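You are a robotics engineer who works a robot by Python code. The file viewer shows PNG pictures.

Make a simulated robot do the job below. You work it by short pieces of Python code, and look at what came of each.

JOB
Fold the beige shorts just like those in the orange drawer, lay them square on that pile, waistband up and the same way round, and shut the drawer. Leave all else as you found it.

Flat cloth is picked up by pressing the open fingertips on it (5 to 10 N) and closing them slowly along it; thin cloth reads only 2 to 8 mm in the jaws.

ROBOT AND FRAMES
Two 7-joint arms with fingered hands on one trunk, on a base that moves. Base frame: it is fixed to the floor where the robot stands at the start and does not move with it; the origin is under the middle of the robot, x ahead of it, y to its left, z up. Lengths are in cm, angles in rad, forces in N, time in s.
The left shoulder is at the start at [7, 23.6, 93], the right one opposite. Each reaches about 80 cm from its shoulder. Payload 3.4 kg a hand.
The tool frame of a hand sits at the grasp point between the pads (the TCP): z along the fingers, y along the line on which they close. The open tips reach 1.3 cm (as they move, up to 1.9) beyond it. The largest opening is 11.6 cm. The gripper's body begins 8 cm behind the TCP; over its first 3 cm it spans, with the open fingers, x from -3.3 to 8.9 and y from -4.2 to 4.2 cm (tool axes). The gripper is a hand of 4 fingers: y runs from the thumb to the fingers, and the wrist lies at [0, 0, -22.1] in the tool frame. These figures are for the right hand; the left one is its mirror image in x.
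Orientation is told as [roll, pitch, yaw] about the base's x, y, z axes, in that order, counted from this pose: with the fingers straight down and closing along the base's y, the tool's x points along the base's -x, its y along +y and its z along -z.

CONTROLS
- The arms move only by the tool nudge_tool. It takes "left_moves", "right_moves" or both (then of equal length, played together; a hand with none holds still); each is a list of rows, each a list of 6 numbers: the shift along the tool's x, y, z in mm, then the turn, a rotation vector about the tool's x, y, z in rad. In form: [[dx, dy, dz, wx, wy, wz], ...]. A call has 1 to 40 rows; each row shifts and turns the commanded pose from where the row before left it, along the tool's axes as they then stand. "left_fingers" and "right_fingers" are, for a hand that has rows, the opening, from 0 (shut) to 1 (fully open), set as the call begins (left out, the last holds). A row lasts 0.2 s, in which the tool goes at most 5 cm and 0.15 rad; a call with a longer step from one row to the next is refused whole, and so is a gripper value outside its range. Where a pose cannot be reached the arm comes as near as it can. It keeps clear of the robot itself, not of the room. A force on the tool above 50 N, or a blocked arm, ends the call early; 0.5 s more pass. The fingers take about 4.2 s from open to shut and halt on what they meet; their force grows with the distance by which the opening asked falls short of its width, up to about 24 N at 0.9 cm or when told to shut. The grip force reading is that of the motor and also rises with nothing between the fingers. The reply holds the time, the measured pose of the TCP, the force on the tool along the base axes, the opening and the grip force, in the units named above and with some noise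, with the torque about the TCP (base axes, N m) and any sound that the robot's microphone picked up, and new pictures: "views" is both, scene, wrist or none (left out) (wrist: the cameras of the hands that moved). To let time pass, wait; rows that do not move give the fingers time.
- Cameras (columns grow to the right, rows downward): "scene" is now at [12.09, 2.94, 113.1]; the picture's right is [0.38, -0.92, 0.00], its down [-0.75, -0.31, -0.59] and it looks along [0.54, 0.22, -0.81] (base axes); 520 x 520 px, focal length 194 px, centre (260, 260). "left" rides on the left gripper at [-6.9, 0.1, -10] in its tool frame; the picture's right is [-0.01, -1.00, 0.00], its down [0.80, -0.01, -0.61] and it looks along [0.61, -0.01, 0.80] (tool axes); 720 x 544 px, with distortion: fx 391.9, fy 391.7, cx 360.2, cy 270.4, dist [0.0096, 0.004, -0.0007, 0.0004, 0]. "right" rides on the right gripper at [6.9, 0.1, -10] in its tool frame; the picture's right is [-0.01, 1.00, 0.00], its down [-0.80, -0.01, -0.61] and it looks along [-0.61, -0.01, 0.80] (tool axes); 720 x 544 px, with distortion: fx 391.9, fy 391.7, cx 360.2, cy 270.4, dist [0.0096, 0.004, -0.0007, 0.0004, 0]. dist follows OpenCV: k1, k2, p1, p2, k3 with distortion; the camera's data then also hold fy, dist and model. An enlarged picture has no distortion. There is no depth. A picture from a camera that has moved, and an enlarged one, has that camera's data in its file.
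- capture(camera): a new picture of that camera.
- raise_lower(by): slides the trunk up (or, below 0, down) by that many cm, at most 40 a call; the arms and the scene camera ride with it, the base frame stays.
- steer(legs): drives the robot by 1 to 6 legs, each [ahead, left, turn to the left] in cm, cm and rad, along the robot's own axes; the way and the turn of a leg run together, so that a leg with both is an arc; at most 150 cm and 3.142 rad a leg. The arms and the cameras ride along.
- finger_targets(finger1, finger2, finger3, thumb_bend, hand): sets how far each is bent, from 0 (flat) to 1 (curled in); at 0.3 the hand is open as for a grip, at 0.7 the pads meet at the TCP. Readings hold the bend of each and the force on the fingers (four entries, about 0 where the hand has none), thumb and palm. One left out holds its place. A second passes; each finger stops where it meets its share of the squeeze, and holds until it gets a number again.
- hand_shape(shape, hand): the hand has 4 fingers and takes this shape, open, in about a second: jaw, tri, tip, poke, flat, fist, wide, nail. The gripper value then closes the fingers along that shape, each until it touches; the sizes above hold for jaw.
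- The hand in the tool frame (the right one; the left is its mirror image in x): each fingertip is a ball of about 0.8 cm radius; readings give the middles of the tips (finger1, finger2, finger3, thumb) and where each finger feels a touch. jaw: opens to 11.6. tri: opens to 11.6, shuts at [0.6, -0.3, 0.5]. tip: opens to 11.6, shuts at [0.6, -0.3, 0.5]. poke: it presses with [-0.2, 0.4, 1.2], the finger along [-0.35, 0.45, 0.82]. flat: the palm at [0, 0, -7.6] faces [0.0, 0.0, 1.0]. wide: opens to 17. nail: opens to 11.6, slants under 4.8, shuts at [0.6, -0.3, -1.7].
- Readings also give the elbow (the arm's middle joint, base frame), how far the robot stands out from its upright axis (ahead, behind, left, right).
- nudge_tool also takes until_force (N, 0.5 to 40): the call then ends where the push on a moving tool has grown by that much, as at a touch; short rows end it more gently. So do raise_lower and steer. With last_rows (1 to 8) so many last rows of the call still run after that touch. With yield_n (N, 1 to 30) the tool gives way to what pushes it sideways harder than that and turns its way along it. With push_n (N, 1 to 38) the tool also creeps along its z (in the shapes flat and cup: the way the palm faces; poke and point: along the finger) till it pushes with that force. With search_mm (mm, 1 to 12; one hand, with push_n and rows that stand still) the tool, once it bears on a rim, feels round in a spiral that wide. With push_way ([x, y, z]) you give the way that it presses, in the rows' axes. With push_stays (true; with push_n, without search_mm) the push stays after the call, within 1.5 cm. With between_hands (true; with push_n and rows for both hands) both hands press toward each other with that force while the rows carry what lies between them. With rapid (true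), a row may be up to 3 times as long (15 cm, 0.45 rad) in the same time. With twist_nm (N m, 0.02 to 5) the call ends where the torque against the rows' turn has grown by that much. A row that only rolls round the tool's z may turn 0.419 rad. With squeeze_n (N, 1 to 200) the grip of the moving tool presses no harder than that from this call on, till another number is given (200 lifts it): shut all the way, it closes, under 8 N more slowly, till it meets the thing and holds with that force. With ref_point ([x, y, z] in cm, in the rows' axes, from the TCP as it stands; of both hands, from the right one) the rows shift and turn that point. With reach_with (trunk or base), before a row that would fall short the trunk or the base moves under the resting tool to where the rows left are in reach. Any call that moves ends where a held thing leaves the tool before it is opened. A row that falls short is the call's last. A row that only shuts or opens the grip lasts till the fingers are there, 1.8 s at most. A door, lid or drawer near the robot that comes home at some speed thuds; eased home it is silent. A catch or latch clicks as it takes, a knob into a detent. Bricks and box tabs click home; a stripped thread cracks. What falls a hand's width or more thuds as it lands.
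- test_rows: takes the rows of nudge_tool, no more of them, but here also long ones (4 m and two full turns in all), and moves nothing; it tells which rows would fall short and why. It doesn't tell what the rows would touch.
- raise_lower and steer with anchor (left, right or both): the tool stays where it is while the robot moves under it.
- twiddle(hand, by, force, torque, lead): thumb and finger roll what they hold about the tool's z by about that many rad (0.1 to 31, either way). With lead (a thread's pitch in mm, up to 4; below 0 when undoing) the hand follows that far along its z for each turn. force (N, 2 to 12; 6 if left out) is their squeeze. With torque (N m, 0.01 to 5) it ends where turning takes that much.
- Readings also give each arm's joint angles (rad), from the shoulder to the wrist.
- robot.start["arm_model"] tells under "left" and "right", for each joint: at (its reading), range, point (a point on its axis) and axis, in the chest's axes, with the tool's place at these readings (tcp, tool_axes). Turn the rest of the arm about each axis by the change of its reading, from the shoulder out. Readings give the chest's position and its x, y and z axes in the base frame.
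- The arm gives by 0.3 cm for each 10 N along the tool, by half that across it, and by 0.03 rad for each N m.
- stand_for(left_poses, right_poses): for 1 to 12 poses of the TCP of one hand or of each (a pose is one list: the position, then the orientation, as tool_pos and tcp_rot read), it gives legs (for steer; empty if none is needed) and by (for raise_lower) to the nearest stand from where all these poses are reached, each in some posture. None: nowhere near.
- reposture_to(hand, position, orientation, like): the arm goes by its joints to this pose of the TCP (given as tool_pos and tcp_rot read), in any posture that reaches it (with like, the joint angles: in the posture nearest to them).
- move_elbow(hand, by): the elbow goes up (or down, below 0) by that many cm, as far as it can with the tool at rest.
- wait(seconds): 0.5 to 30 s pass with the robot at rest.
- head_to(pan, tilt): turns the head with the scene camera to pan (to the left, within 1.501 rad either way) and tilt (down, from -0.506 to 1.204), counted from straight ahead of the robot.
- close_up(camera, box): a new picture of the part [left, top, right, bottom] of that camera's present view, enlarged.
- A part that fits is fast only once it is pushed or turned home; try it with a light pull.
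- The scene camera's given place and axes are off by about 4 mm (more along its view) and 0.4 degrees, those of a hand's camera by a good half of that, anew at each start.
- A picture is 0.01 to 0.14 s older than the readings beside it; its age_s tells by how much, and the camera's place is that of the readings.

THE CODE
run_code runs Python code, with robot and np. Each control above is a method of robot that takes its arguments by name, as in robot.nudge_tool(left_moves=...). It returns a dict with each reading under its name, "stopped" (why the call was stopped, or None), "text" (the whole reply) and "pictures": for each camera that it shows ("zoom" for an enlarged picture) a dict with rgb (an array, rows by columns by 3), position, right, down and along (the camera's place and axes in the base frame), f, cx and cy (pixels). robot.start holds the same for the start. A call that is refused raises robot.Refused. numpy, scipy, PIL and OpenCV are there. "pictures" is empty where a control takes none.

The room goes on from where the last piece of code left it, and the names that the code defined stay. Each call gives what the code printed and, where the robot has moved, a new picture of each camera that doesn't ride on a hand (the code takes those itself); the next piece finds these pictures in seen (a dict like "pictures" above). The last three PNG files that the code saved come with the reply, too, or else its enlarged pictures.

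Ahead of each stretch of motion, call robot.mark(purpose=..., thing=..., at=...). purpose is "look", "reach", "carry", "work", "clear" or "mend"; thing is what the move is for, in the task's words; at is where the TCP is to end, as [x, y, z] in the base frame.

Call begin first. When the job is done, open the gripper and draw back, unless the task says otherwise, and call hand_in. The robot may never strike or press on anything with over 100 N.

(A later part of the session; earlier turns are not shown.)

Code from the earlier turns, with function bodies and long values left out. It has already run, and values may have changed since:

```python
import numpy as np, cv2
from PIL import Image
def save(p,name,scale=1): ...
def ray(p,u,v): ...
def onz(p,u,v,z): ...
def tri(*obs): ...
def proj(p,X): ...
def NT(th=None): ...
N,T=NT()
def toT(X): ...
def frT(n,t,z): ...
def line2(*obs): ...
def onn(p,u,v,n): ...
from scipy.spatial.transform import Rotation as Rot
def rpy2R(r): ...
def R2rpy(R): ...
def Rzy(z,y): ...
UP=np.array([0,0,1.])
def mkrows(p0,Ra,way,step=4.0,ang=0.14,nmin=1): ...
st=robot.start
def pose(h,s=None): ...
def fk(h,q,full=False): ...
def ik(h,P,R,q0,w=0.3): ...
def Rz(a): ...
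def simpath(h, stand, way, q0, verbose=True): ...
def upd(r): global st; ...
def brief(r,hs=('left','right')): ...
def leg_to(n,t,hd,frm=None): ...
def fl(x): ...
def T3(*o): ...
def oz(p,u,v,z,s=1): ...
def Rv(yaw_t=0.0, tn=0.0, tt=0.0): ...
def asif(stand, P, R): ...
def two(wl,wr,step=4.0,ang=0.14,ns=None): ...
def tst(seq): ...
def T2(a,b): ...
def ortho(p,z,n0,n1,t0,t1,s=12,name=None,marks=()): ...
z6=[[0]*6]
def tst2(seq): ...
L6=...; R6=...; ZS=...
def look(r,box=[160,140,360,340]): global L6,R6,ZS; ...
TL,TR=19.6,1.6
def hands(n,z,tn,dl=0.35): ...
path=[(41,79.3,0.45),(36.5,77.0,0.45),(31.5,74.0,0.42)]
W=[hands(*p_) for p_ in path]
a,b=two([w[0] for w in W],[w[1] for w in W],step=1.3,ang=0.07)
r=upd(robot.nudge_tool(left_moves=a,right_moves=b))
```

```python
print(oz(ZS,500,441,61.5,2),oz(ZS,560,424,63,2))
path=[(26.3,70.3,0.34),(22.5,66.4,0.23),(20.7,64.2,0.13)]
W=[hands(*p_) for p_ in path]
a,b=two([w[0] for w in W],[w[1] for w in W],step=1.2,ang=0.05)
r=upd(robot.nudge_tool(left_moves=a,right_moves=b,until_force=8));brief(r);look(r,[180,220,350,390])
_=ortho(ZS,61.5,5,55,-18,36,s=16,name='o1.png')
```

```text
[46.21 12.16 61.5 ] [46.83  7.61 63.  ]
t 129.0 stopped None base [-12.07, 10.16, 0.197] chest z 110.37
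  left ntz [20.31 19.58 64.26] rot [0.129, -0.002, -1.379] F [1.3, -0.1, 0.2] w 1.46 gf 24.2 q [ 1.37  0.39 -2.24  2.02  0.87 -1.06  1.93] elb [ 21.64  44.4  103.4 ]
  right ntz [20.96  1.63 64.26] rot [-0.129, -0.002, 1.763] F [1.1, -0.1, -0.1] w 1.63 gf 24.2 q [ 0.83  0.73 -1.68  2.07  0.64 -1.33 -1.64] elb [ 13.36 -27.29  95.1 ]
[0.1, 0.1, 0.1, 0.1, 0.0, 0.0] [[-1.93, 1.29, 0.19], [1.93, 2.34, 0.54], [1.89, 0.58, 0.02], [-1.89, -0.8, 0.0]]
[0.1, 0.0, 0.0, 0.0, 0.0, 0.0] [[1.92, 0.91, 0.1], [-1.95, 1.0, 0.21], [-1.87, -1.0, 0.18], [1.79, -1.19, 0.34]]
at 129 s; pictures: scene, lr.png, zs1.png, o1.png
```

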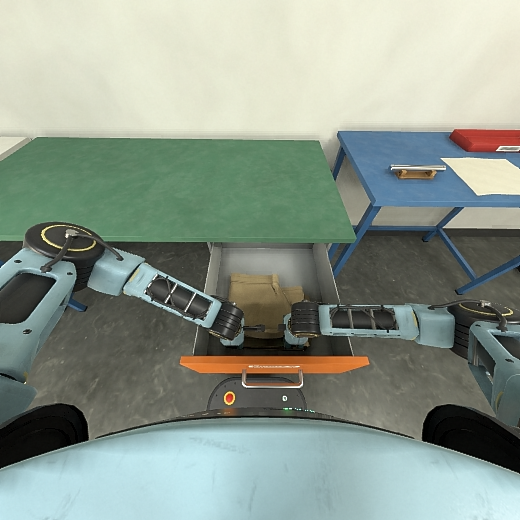

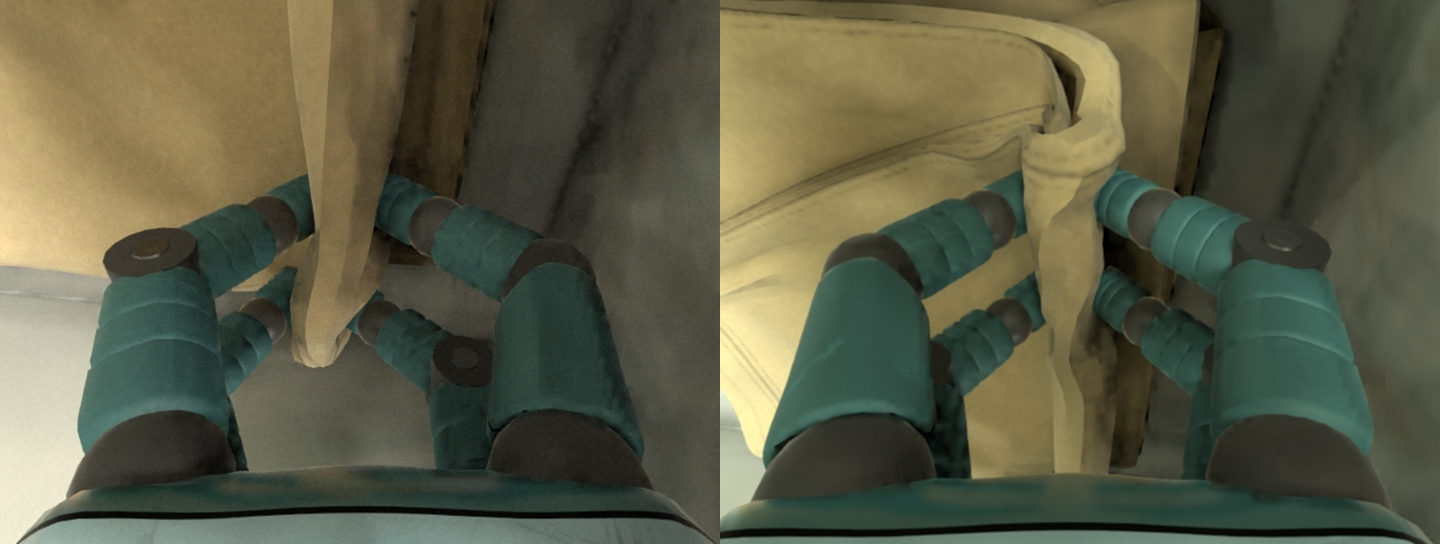

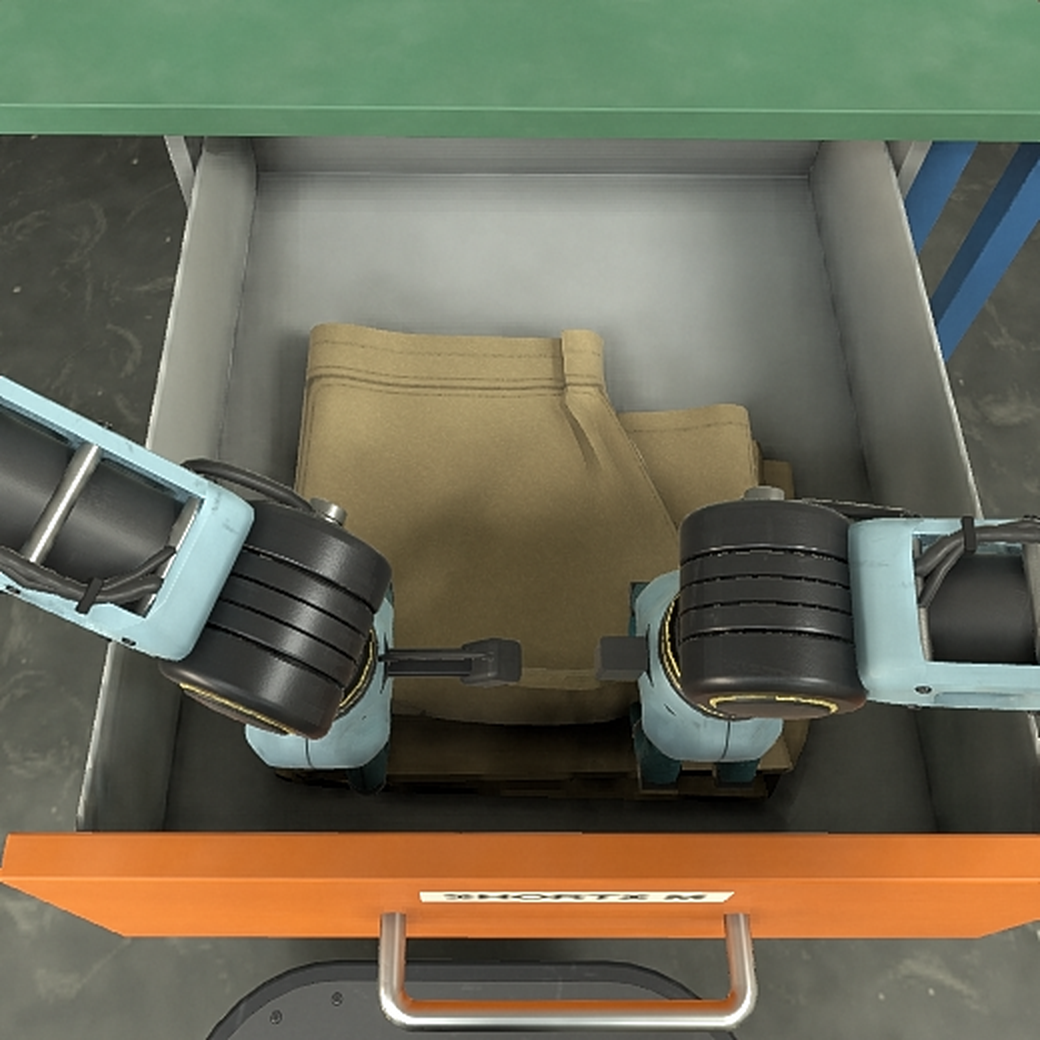

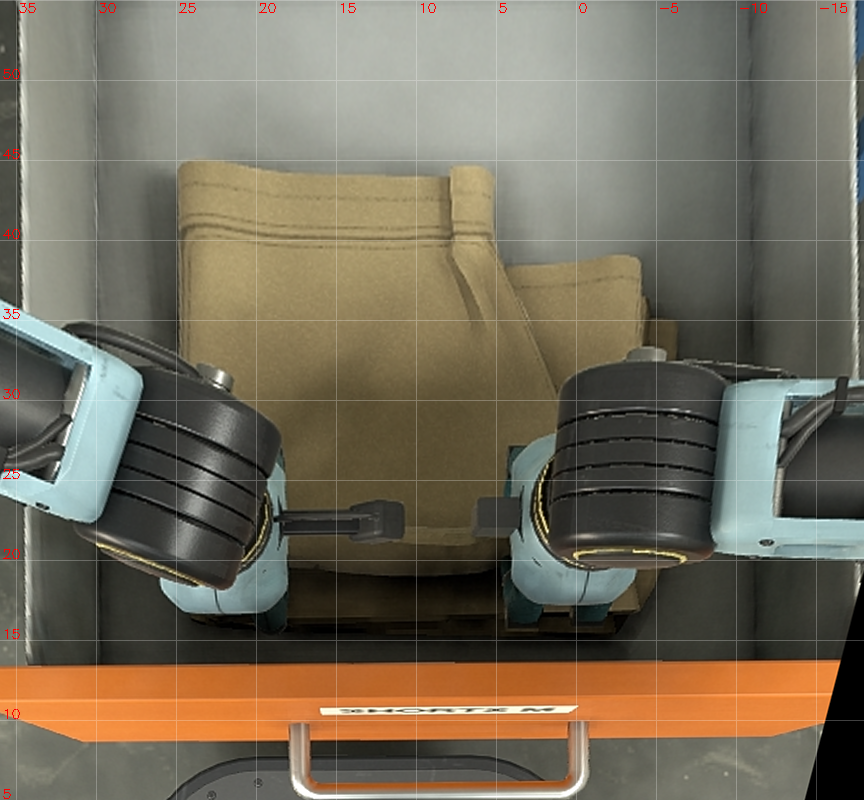

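```python
W=[hands(20.0,63.0,0.08)]
a,b=two([w[0] for w in W],[w[1] for w in W],step=0.6,ang=0.05)
r=upd(robot.nudge_tool(left_moves=a,right_moves=b,until_force=5));brief(r)
robot.mark(purpose='clear',thing='folded beige shorts',at=fl(frT(24,1.6,85)))
r=upd(robot.nudge_tool(left_moves=z6*7,right_moves=z6*7,left_fingers=0.45,right_fingers=0.45));brief(r);look(r,[180,220,350,390])
```

```text
t 130.5 stopped stopped in row 3 (right hand): the force on the tool changed by as much as was asked; the commanded pose now lies on the row's line, as far along as the tool got base [-12.07, 10.16, 0.197] chest z 110.37
  left ntz [19.74 19.62 63.23] rot [0.085, -0.003, -1.375] F [1.2, -0.4, 2.7] w 1.46 gf 23.8 q [ 1.35  0.39 -2.24  1.98  0.9  -1.03  1.89] elb [ 21.54  44.42 102.8 ]
  right ntz [20.47  1.64 63.39] rot [-0.087, 0.005, 1.763] F [1.5, 0.3, 2.9] w 1.67 gf 24.0 q [ 0.82  0.71 -1.68  2.04  0.68 -1.33 -1.66] elb [ 13.43 -26.89  94.8 ]
t 133.7 stopped None base [-12.07, 10.16, 0.195] chest z 110.37
  left ntz [19.73 19.63 63.19] rot [0.084, -0.002, -1.377] F [0.0, -0.5, 0.6] w 5.2 gf 0.0 q [ 1.35  0.39 -2.24  1.98  0.91 -1.03  1.89] elb [ 21.53  44.32 102.8 ]
  right ntz [20.44  1.61 63.34] rot [-0.085, 0.005, 1.763] F [0.2, -0.2, 0.4] w 3.54 gf 0.5 q [ 0.82  0.71 -1.68  2.03  0.68 -1.32 -1.66] elb [ 13.43 -26.89  94.8 ]
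[0.0, 0.1, 0.1, 0.1, 0.0, 0.0] [[-1.84, 3.34, 0.56], [1.88, 3.5, 0.54], [1.9, -3.38, 0.44], [-1.86, -3.41, 0.47]]
[0.0, 0.0, 0.0, 0.1, 0.0, 0.1] [[1.9, 2.43, 0.52], [-1.87, 2.43, 0.49], [-1.84, -2.46, 0.37], [1.89, -2.56, 0.37]]
at 134 s; pictures: scene, lr.png, zs1.png
```

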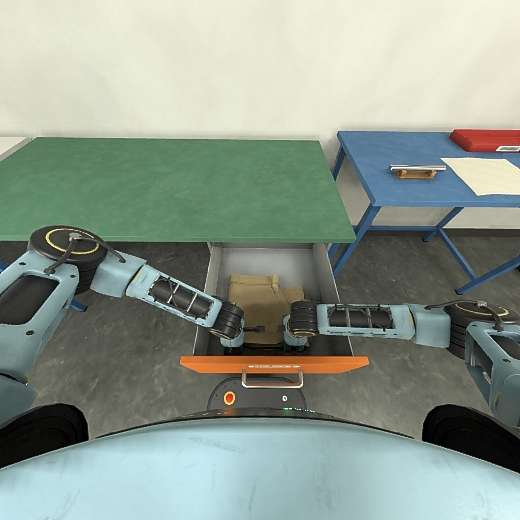

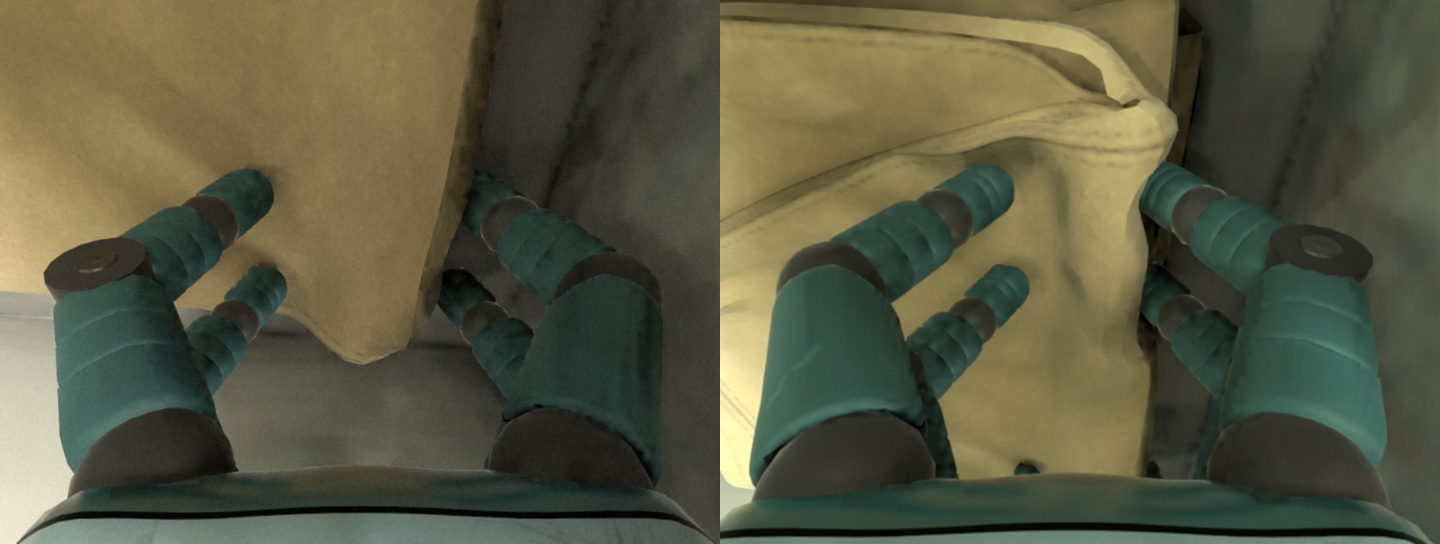

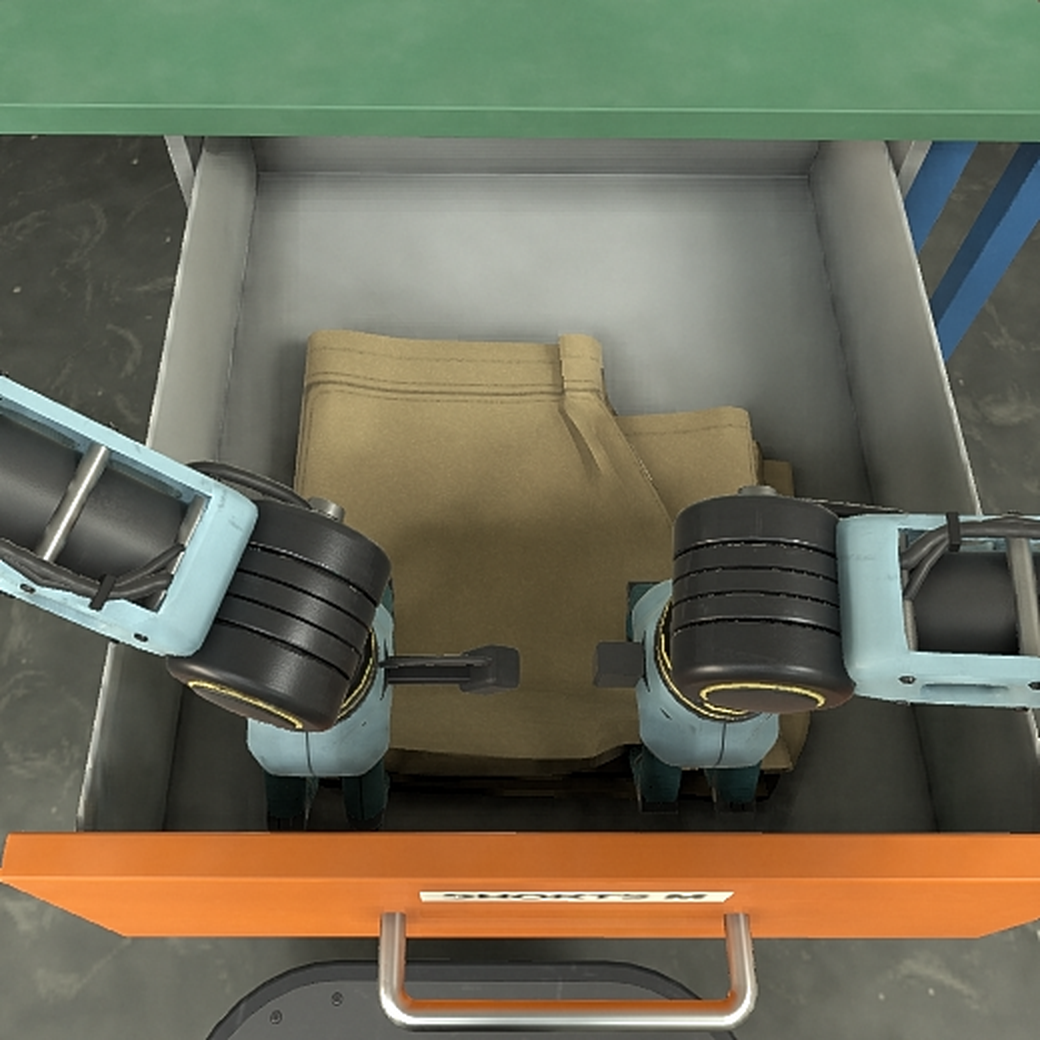

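```python
W=[hands(19.5,64.8,0.04),hands(19.6,68,0.04),hands(22,80,0.1)]
wl=[w[0] for w in W]+[(frT(25,33,88),Rv(-np.pi/2,0.1))];wr=[w[1] for w in W]+[(frT(25,-8,84),Rv(np.pi/2-0.3,0.15))]
a,b=two(wl,wr,step=3,ns=[3,3,0,0]);print(robot.test_rows(left_moves=a,right_moves=b)['text'].split('left fingertips')[0])
r=upd(robot.nudge_tool(left_moves=a,right_moves=b,left_fingers=0.48,right_fingers=0.48));brief(r);look(r,[210,250,330,370])
_=ortho(ZS,62,5,55,-18,36,s=16,name='o1.png')
```

```text
every row is in reach

t 137.7 stopped None base [-12.07, 10.16, 0.195] chest z 110.37
  left ntz [24.87 33.03 87.95] rot [0.101, -0.003, -1.388] F [0.1, -0.7, 0.0] w 5.58 gf 0.0 q [ 1.97  1.16 -2.    2.41  1.54 -1.38  1.22] elb [  8.88  60.09 114.5 ]
  right ntz [25.05 -8.01 83.89] rot [-0.147, -0.045, 1.459] F [0.0, 0.3, 0.2] w 5.54 gf 0.0 q [ 1.09  1.2  -1.27  2.45  1.2  -1.55 -1.61] elb [  8.65 -35.67 105.4 ]
[0.0, 0.0, 0.0, 0.0, 0.0, 0.0] [[-1.95, 3.56, 0.46], [1.92, 3.62, 0.53], [1.82, -3.58, 0.37], [-1.97, -3.59, 0.5]]
[0.0, 0.0, 0.0, 0.0, 0.0, 0.0] [[1.95, 3.63, 0.51], [-1.87, 3.59, 0.5], [-1.86, -3.58, 0.39], [1.96, -3.53, 0.55]]
at 138 s; pictures: scene, lr.png, zs1.png, o1.png
```

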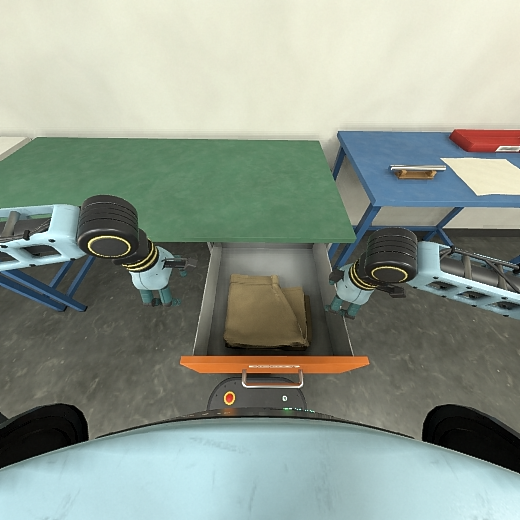

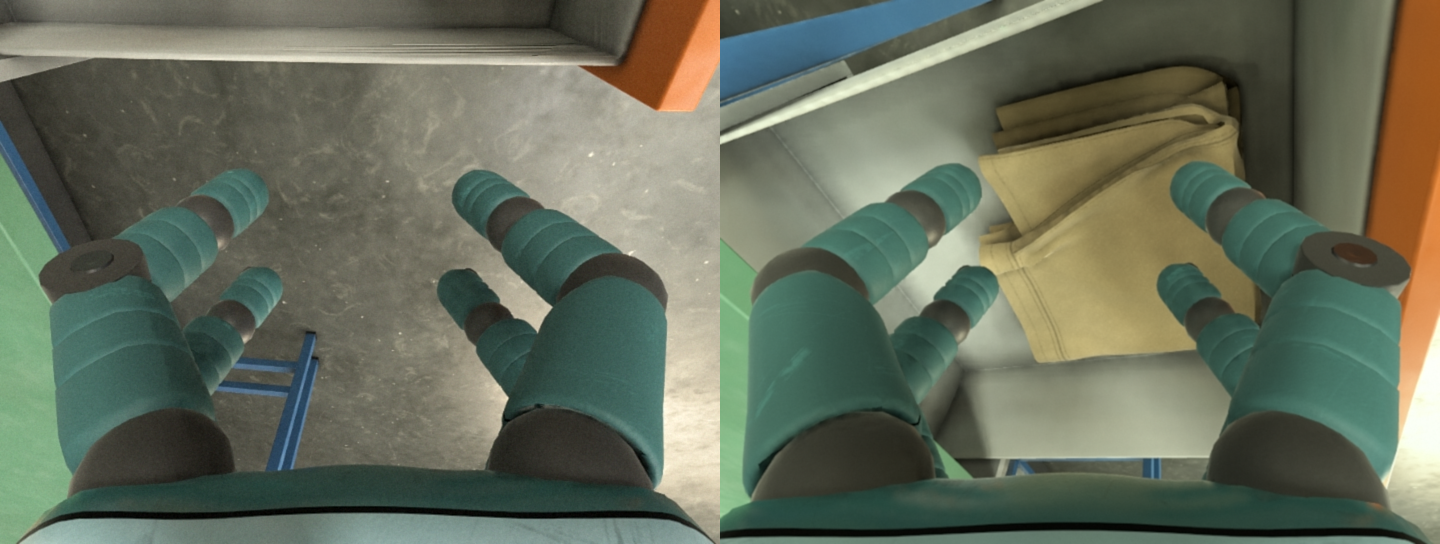

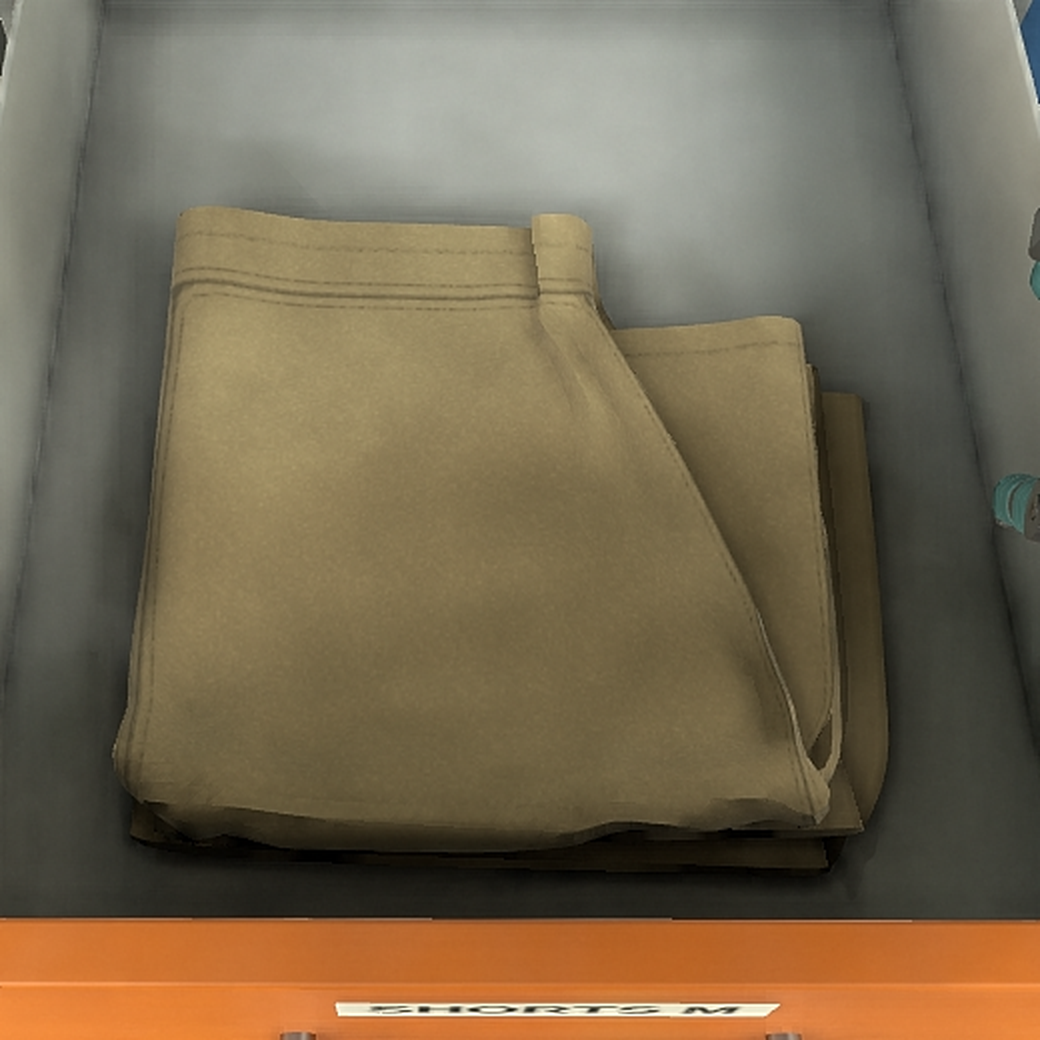

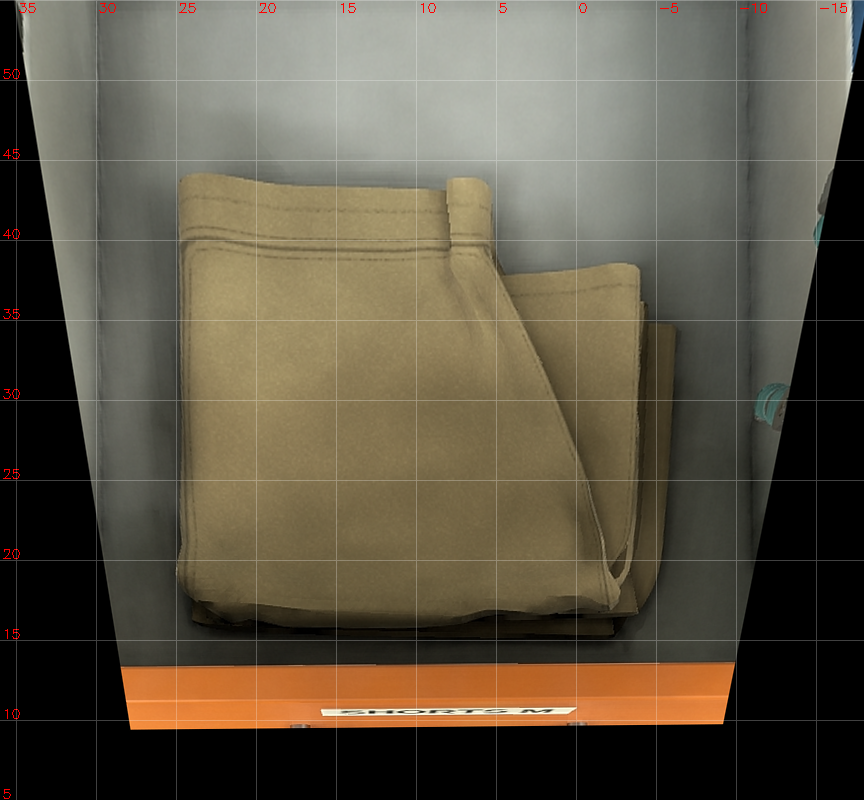

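```python
ZF2=ZS
Zc=robot.close_up(camera='right',box=[220,40,580,380])['pictures']['zoom']; save(Zc,'z1.png',1.8)
Zd=robot.close_up(camera='right',box=[240,180,380,300])['pictures']['zoom']; save(Zd,'z2.png',1.5)
Ze=robot.close_up(camera='scene',box=[255,262,315,322])['pictures']['zoom']; save(Ze,'z3.png',2)
print(Zc['rgb'].shape,Zd['rgb'].shape)
```

```text
(546, 720, 3) (546, 720, 3)
at 138 s; pictures: z1.png, z2.png, z3.png
```

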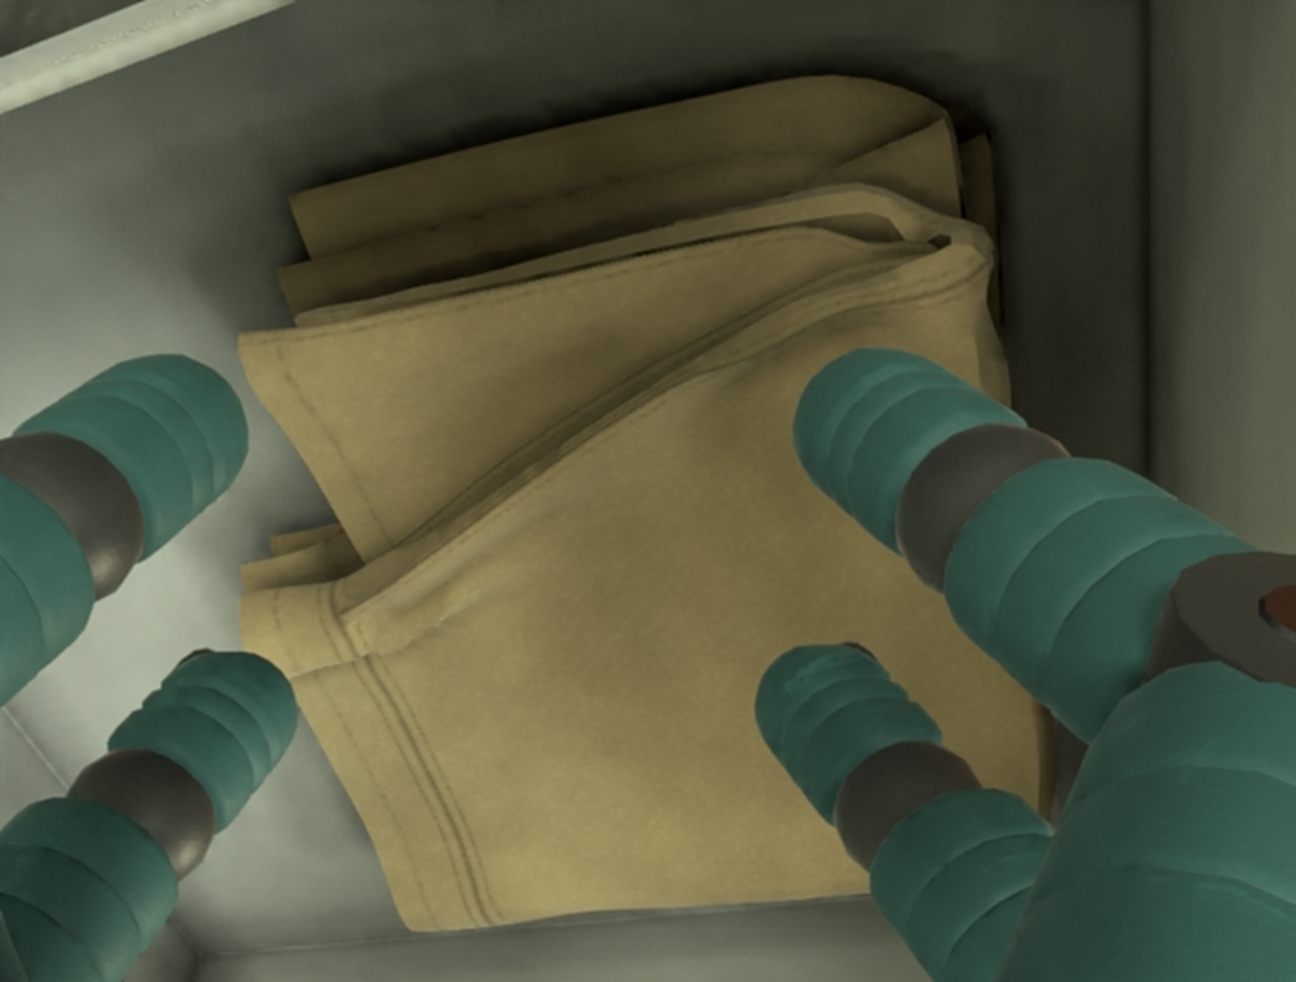

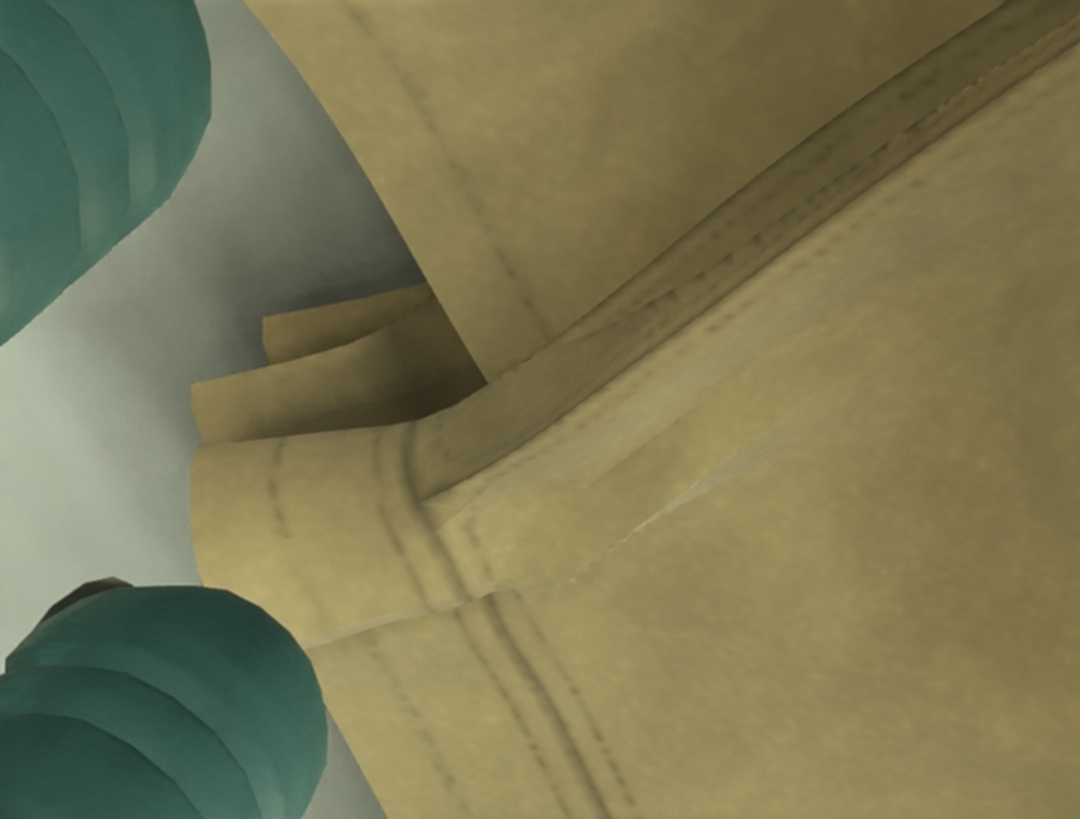

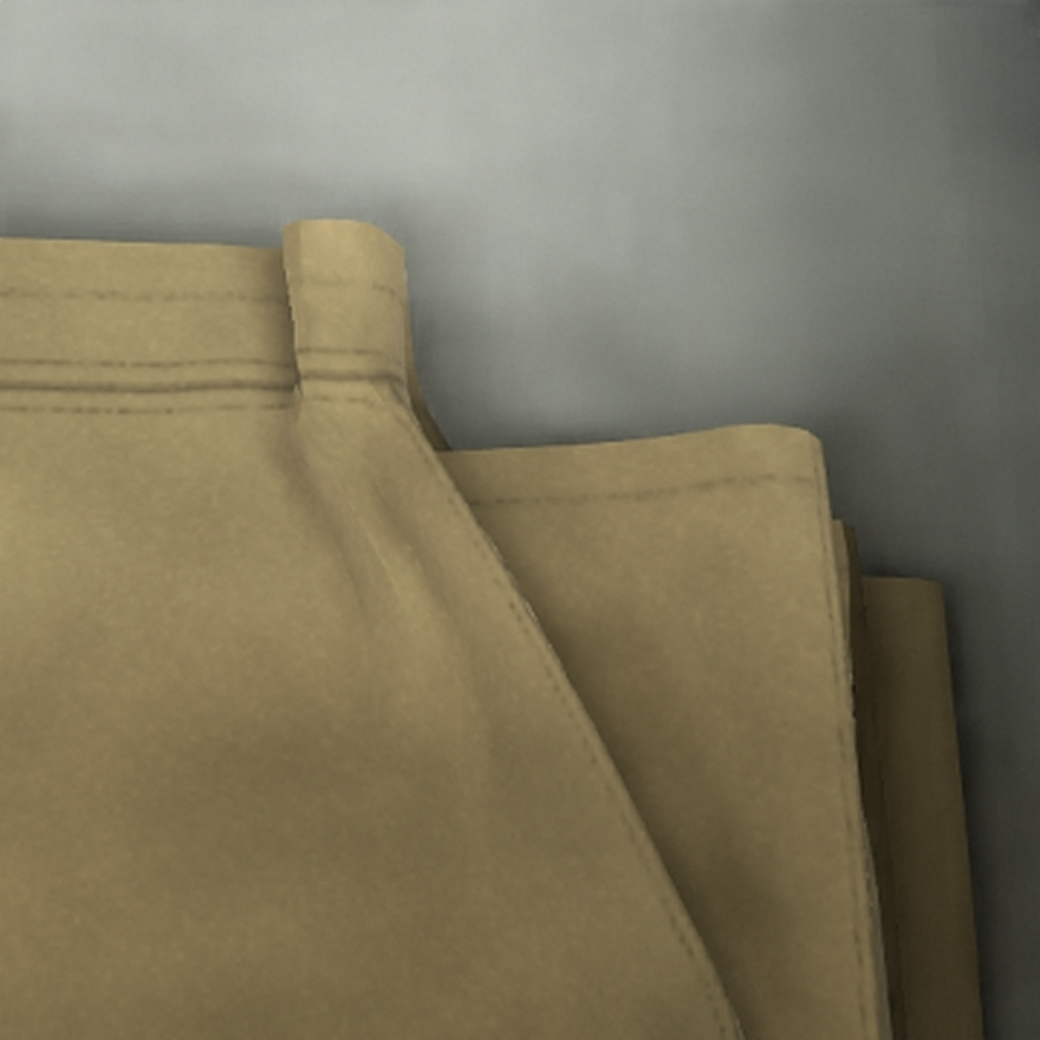

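```python
print('waist loop',T3((Zd,425/1.5,500/1.5),(Ze,189,192.5)))
print('pleat foot',T3((Zd,490/1.5,596/1.5),(Ze,148,193)))
print('hem corner',T3((Zc,240/1.8,335/1.8),(Ze,411,220)))
print('waist left',T3((Zc,410/1.8,930/1.8),(ZF2,95,104)))
print('fold right',T3((Zc,985/1.8,240/1.8),(ZF2,414,402)))
print('pile fold right',T3((Zc,947/1.8,113/1.8),(ZF2,432,415)))
print('pile hem2',T3((Zc,290/1.8,195/1.8),(Ze,471,291)))
im=ortho(ZF2,62,10,50,-12,30,s=20)
for pts,c in [([(42.9,24.6),(43.6,5.4),(39.6,5.1),(36.8,3.2),(36.9,-4.6),(17,-3.9),(16.7,23.3),(42.9,24.6)],(255,0,255))]:
    q=np.array([[(30-t)*20,(50-n)*20] for n,t in pts],np.int32);cv2.polylines(im,[q],False,c,1)
Image.fromarray(im).save('o1.png')
```

```text
waist loop (array([40.14,  5.91, 61.59]), [0.4, 0.4])
pleat foot (array([39.9 ,  7.83, 61.75]), [0.3, 0.3])
hem corner (array([39.41, -4.48, 60.42]), [0.38, 0.38])
waist left (array([44.91, 24.44, 61.17]), [0.31, 0.31])
fold right (array([17.62, -2.5 , 62.38]), [0.13, 0.13])
pile fold right (array([17.72, -4.7 , 58.06]), [0.26, 0.26])
pile hem2 (array([37.13, -7.48, 57.65]), [0.37, 0.37])
at 138 s; pictures: o1.png
```

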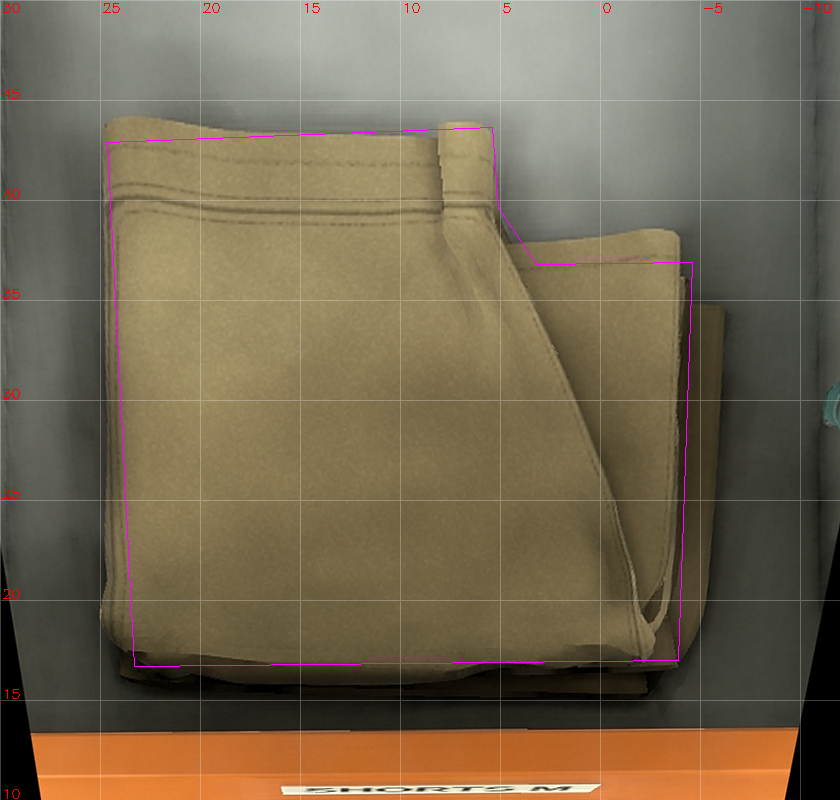

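```python
def RP(pit,yaw): 
    return Rz(yaw)@Rzy(N*np.cos(pit)-UP*np.sin(pit),UP)
p,R=pose('left')
for tt,yw in [(19,-0.6),(22,-0.55),(25,-0.45),(27,-0.35)]:
    way=[(frT(19,44,76),RP(1.1,-0.1)),(frT(7,41,71.5),RP(0.65,-0.25)),(frT(4,32,71.5),RP(0.5,-0.3)),(frT(5,tt,71.5),RP(0.5,yw))]
    rows=mkrows(p,R,way+[(frT(46,tt+0.5,71.5),RP(0.5,yw))])
    print(tt,yw,len(rows),robot.test_rows(left_moves=rows)['text'].split('left fingertips')[0])
_=simpath('left',(-10,12.2,110.4,0.196),way+[(frT(46,tt+0.5,71.5),RP(0.5,yw))],st['left_joint angles'])
```

```text
19 -0.6 27 left hand would fall short: row 2, 3, 4, 5, 6, 7, 8, 9, 10, 11, 12, 26, 27 (row 2: joint 4 at its end (1 is at the shoulder); short by 3.5 cm and 0.087 rad; another posture of the arm reaches the last pose; with reach_with the robot looks for a place from which the rows are in reach)

22 -0.55 26 left hand would fall short: row 2, 3, 4, 5, 6, 7, 8, 9, 10, 11, 12, 25, 26 (row 2: joint 4 at its end (1 is at the shoulder); short by 3.5 cm and 0.087 rad; another posture of the arm reaches the last pose; with reach_with the robot looks for a place from which the rows are in reach)

25 -0.45 25 left hand would fall short: row 2, 3, 4, 5, 6, 7, 8, 9, 10, 11, 12, 24, 25 (row 2: joint 4 at its end (1 is at the shoulder); short by 3.5 cm and 0.087 rad; another posture of the arm reaches the last pose; with reach_with the robot looks for a place from which the rows are in reach)

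27 -0.35 25 left hand would fall short: row 2, 3, 4, 5, 6, 7, 8, 9, 10, 11, 12, 25 (row 2: joint 4 at its end (1 is at the shoulder); short by 3.5 cm and 0.087 rad; another posture of the arm reaches the last pose; with reach_with the robot looks for a place from which the rows are in reach)

  q [ 1.62  1.93 -2.37  2.46  0.63 -0.75  0.74] err 2.98 elbow [-11.52  61.99 108.04]
  q [ 0.72  1.65 -2.52  2.34 -1.48 -1.06  2.27] err 2.19 elbow [ -5.92  63.17 109.3 ]
  q [ 0.39  1.15 -2.4   2.24 -1.45 -1.52  2.06] err 0.00 elbow [-0.89 60.06 97.76]
  q [ 0.37  1.01 -2.33  2.26 -1.36 -1.52  1.92] err 0.00 elbow [ 0.3  57.95 94.6 ]
  q [ 1.09  0.83 -1.9   1.71 -0.44 -0.62  1.91] err 0.00 elbow [ 13.93  54.44 100.2 ]
at 138 s; pictures: scene
```

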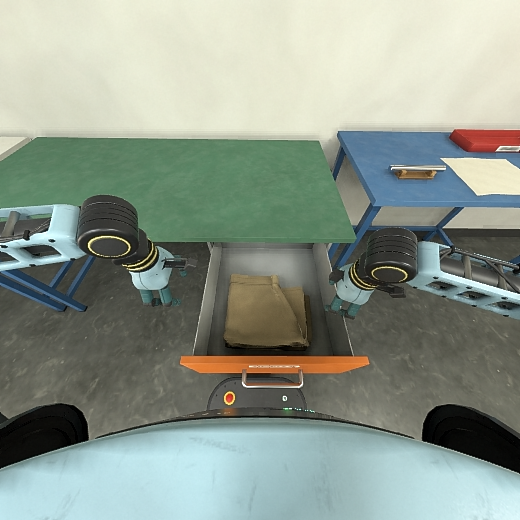

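```python
for tt,yw in [(14,-0.6),(19,-0.55),(22,-0.45),(25,-0.4)]:
    way=[(frT(27,43,81),RP(1.3,-0.05)),(frT(23,45,70),RP(0.7,-0.15)),(frT(8,41,69.5),RP(0.5,-0.25)),(frT(4,33,71),RP(0.5,-0.3)),(frT(5,tt,71.5),RP(0.5,yw))]
    rows=mkrows(p,R,way+[(frT(46,tt+0.5,71.5),RP(0.5,yw))])
    print(tt,yw,len(rows),robot.test_rows(left_moves=rows)['text'].split('left fingertips')[0])
_=simpath('left',(-10,12.2,110.4,0.196),way+[(frT(46,tt+0.5,71.5),RP(0.5,yw))],st['left_joint angles'])
```

```text
14 -0.6 32 every row is in reach

19 -0.55 31 every row is in reach

22 -0.45 30 every row is in reach

25 -0.4 30 every row is in reach

  q [ 1.84  1.56 -2.16  2.38  1.13 -1.16  0.84] err 0.00 elbow [ -0.85  63.16 109.66]
  q [ 1.32  1.63 -2.52  2.25 -0.84 -0.66  2.07] err 0.02 elbow [ -4.31  63.2  108.19]
  q [ 0.66  1.4  -2.52  2.14 -1.5  -1.33  2.37] err 0.00 elbow [ -1.76  62.47 103.98]
  q [ 0.46  1.15 -2.47  2.22 -1.45 -1.54  2.11] err 0.00 elbow [-0.17 60.08 97.96]
  q [ 0.43  0.94 -2.38  2.26 -1.32 -1.53  1.88] err 0.00 elbow [ 1.7  56.8  93.48]
  q [ 1.13  0.79 -1.95  1.7  -0.45 -0.61  1.94] err 0.00 elbow [ 15.04  53.53 100.55]
at 138 s; pictures: scene
```

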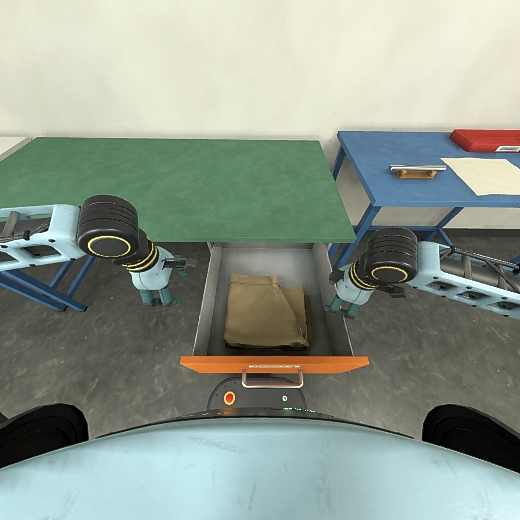

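```python
tt,yw=21,-0.42
way=[(frT(27,44,81),RP(1.3,-0.05)),(frT(23,46,70),RP(0.7,-0.15)),(frT(7,41.5,69.5),RP(0.5,-0.25)),(frT(3.5,33,71),RP(0.5,-0.3)),(frT(5.5,tt,71.5),RP(0.5,yw))]
rows=mkrows(p,R,way)
pts=np.array([[x,y,z] for x in(-3.3,3.3) for y,z in((-3,1.3),(3,1.3),(-5.8,-4),(5.8,-4),(-4.2,-8),(4.2,-8),(-4.5,-15),(4.5,-15))]+[[-10.2,y,z] for y in(-1.5,1.5) for z in(-9,-13)]+[[5.8,0,-9],[5.8,0,-13]])
boxes=[((9.2,-14.4,56.5),(11,32.2,77.8)),((11,-13,57),(60,31.3,76.5)),((4.6,0.2,66.1),(9.3,17.7,67.5))]
P_,R_=p.copy(),R.copy();md=[]
for w in rows:
    P_=P_+R_@np.array(w[:3])/10;R_=R_@Rot.from_rotvec(w[3:]).as_matrix();X=toT(P_+pts@R_.T)
    md.append(min(np.linalg.norm(np.maximum(0,np.maximum(np.array(lo)-X,X-np.array(hi))),axis=1).min() for lo,hi in boxes))
print(np.array(md))
t_=robot.test_rows(left_moves=rows+mkrows(way[-1][0],way[-1][1],[(frT(46,tt+0.5,71.5),None)]))['text'];print(t_[:40])
if t_.startswith('every') and min(md[:-3])>1.2:
    robot.mark(purpose='reach',thing='orange drawer front',at=fl(frT(7.3,tt,71.5)))
    r=upd(robot.nudge_tool(left_moves=rows,left_fingers=0.08));brief(r);look(r,[150,270,330,450])
```

```text
[8.1  7.33 8.01 9.84 9.84 8.27 6.28 5.32 5.34 4.02 3.33 5.15 6.47 5.49 3.14 2.98 3.91 1.69 1.12 0.56 0.  ]
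every row is in reach
left fingertips at
t 142.5 stopped None base [-12.07, 10.16, 0.197] chest z 110.4
  left ntz [ 5.58 21.03 71.44] rot [1.075, 0.005, -1.806] F [2.5, -1.1, -3.1] w 0.92 gf 0.1 q [ 0.16  0.91 -2.05  2.23 -1.33 -1.4   1.74] elb [-2.06 55.91 91.7 ]
  right ntz [25.02 -8.02 83.89] rot [-0.147, -0.044, 1.459] F [0.1, -0.5, -0.6] w 5.54 gf 0.1 q [ 1.09  1.2  -1.27  2.44  1.2  -1.56 -1.62] elb [  8.75 -35.69 105.4 ]
[0.0, 0.1, 0.0, 0.0, 0.0, 0.0] [[-1.91, 1.29, 0.53], [1.9, 1.27, 0.51], [1.93, -1.35, 0.41], [-1.9, -1.37, 0.48]]
[0.0, 0.0, 0.0, 0.0, 0.1, 0.0] [[1.95, 3.63, 0.51], [-1.87, 3.59, 0.5], [-1.86, -3.58, 0.39], [1.96, -3.53, 0.55]]
at 142 s; pictures: scene, lr.png, zs1.png
```

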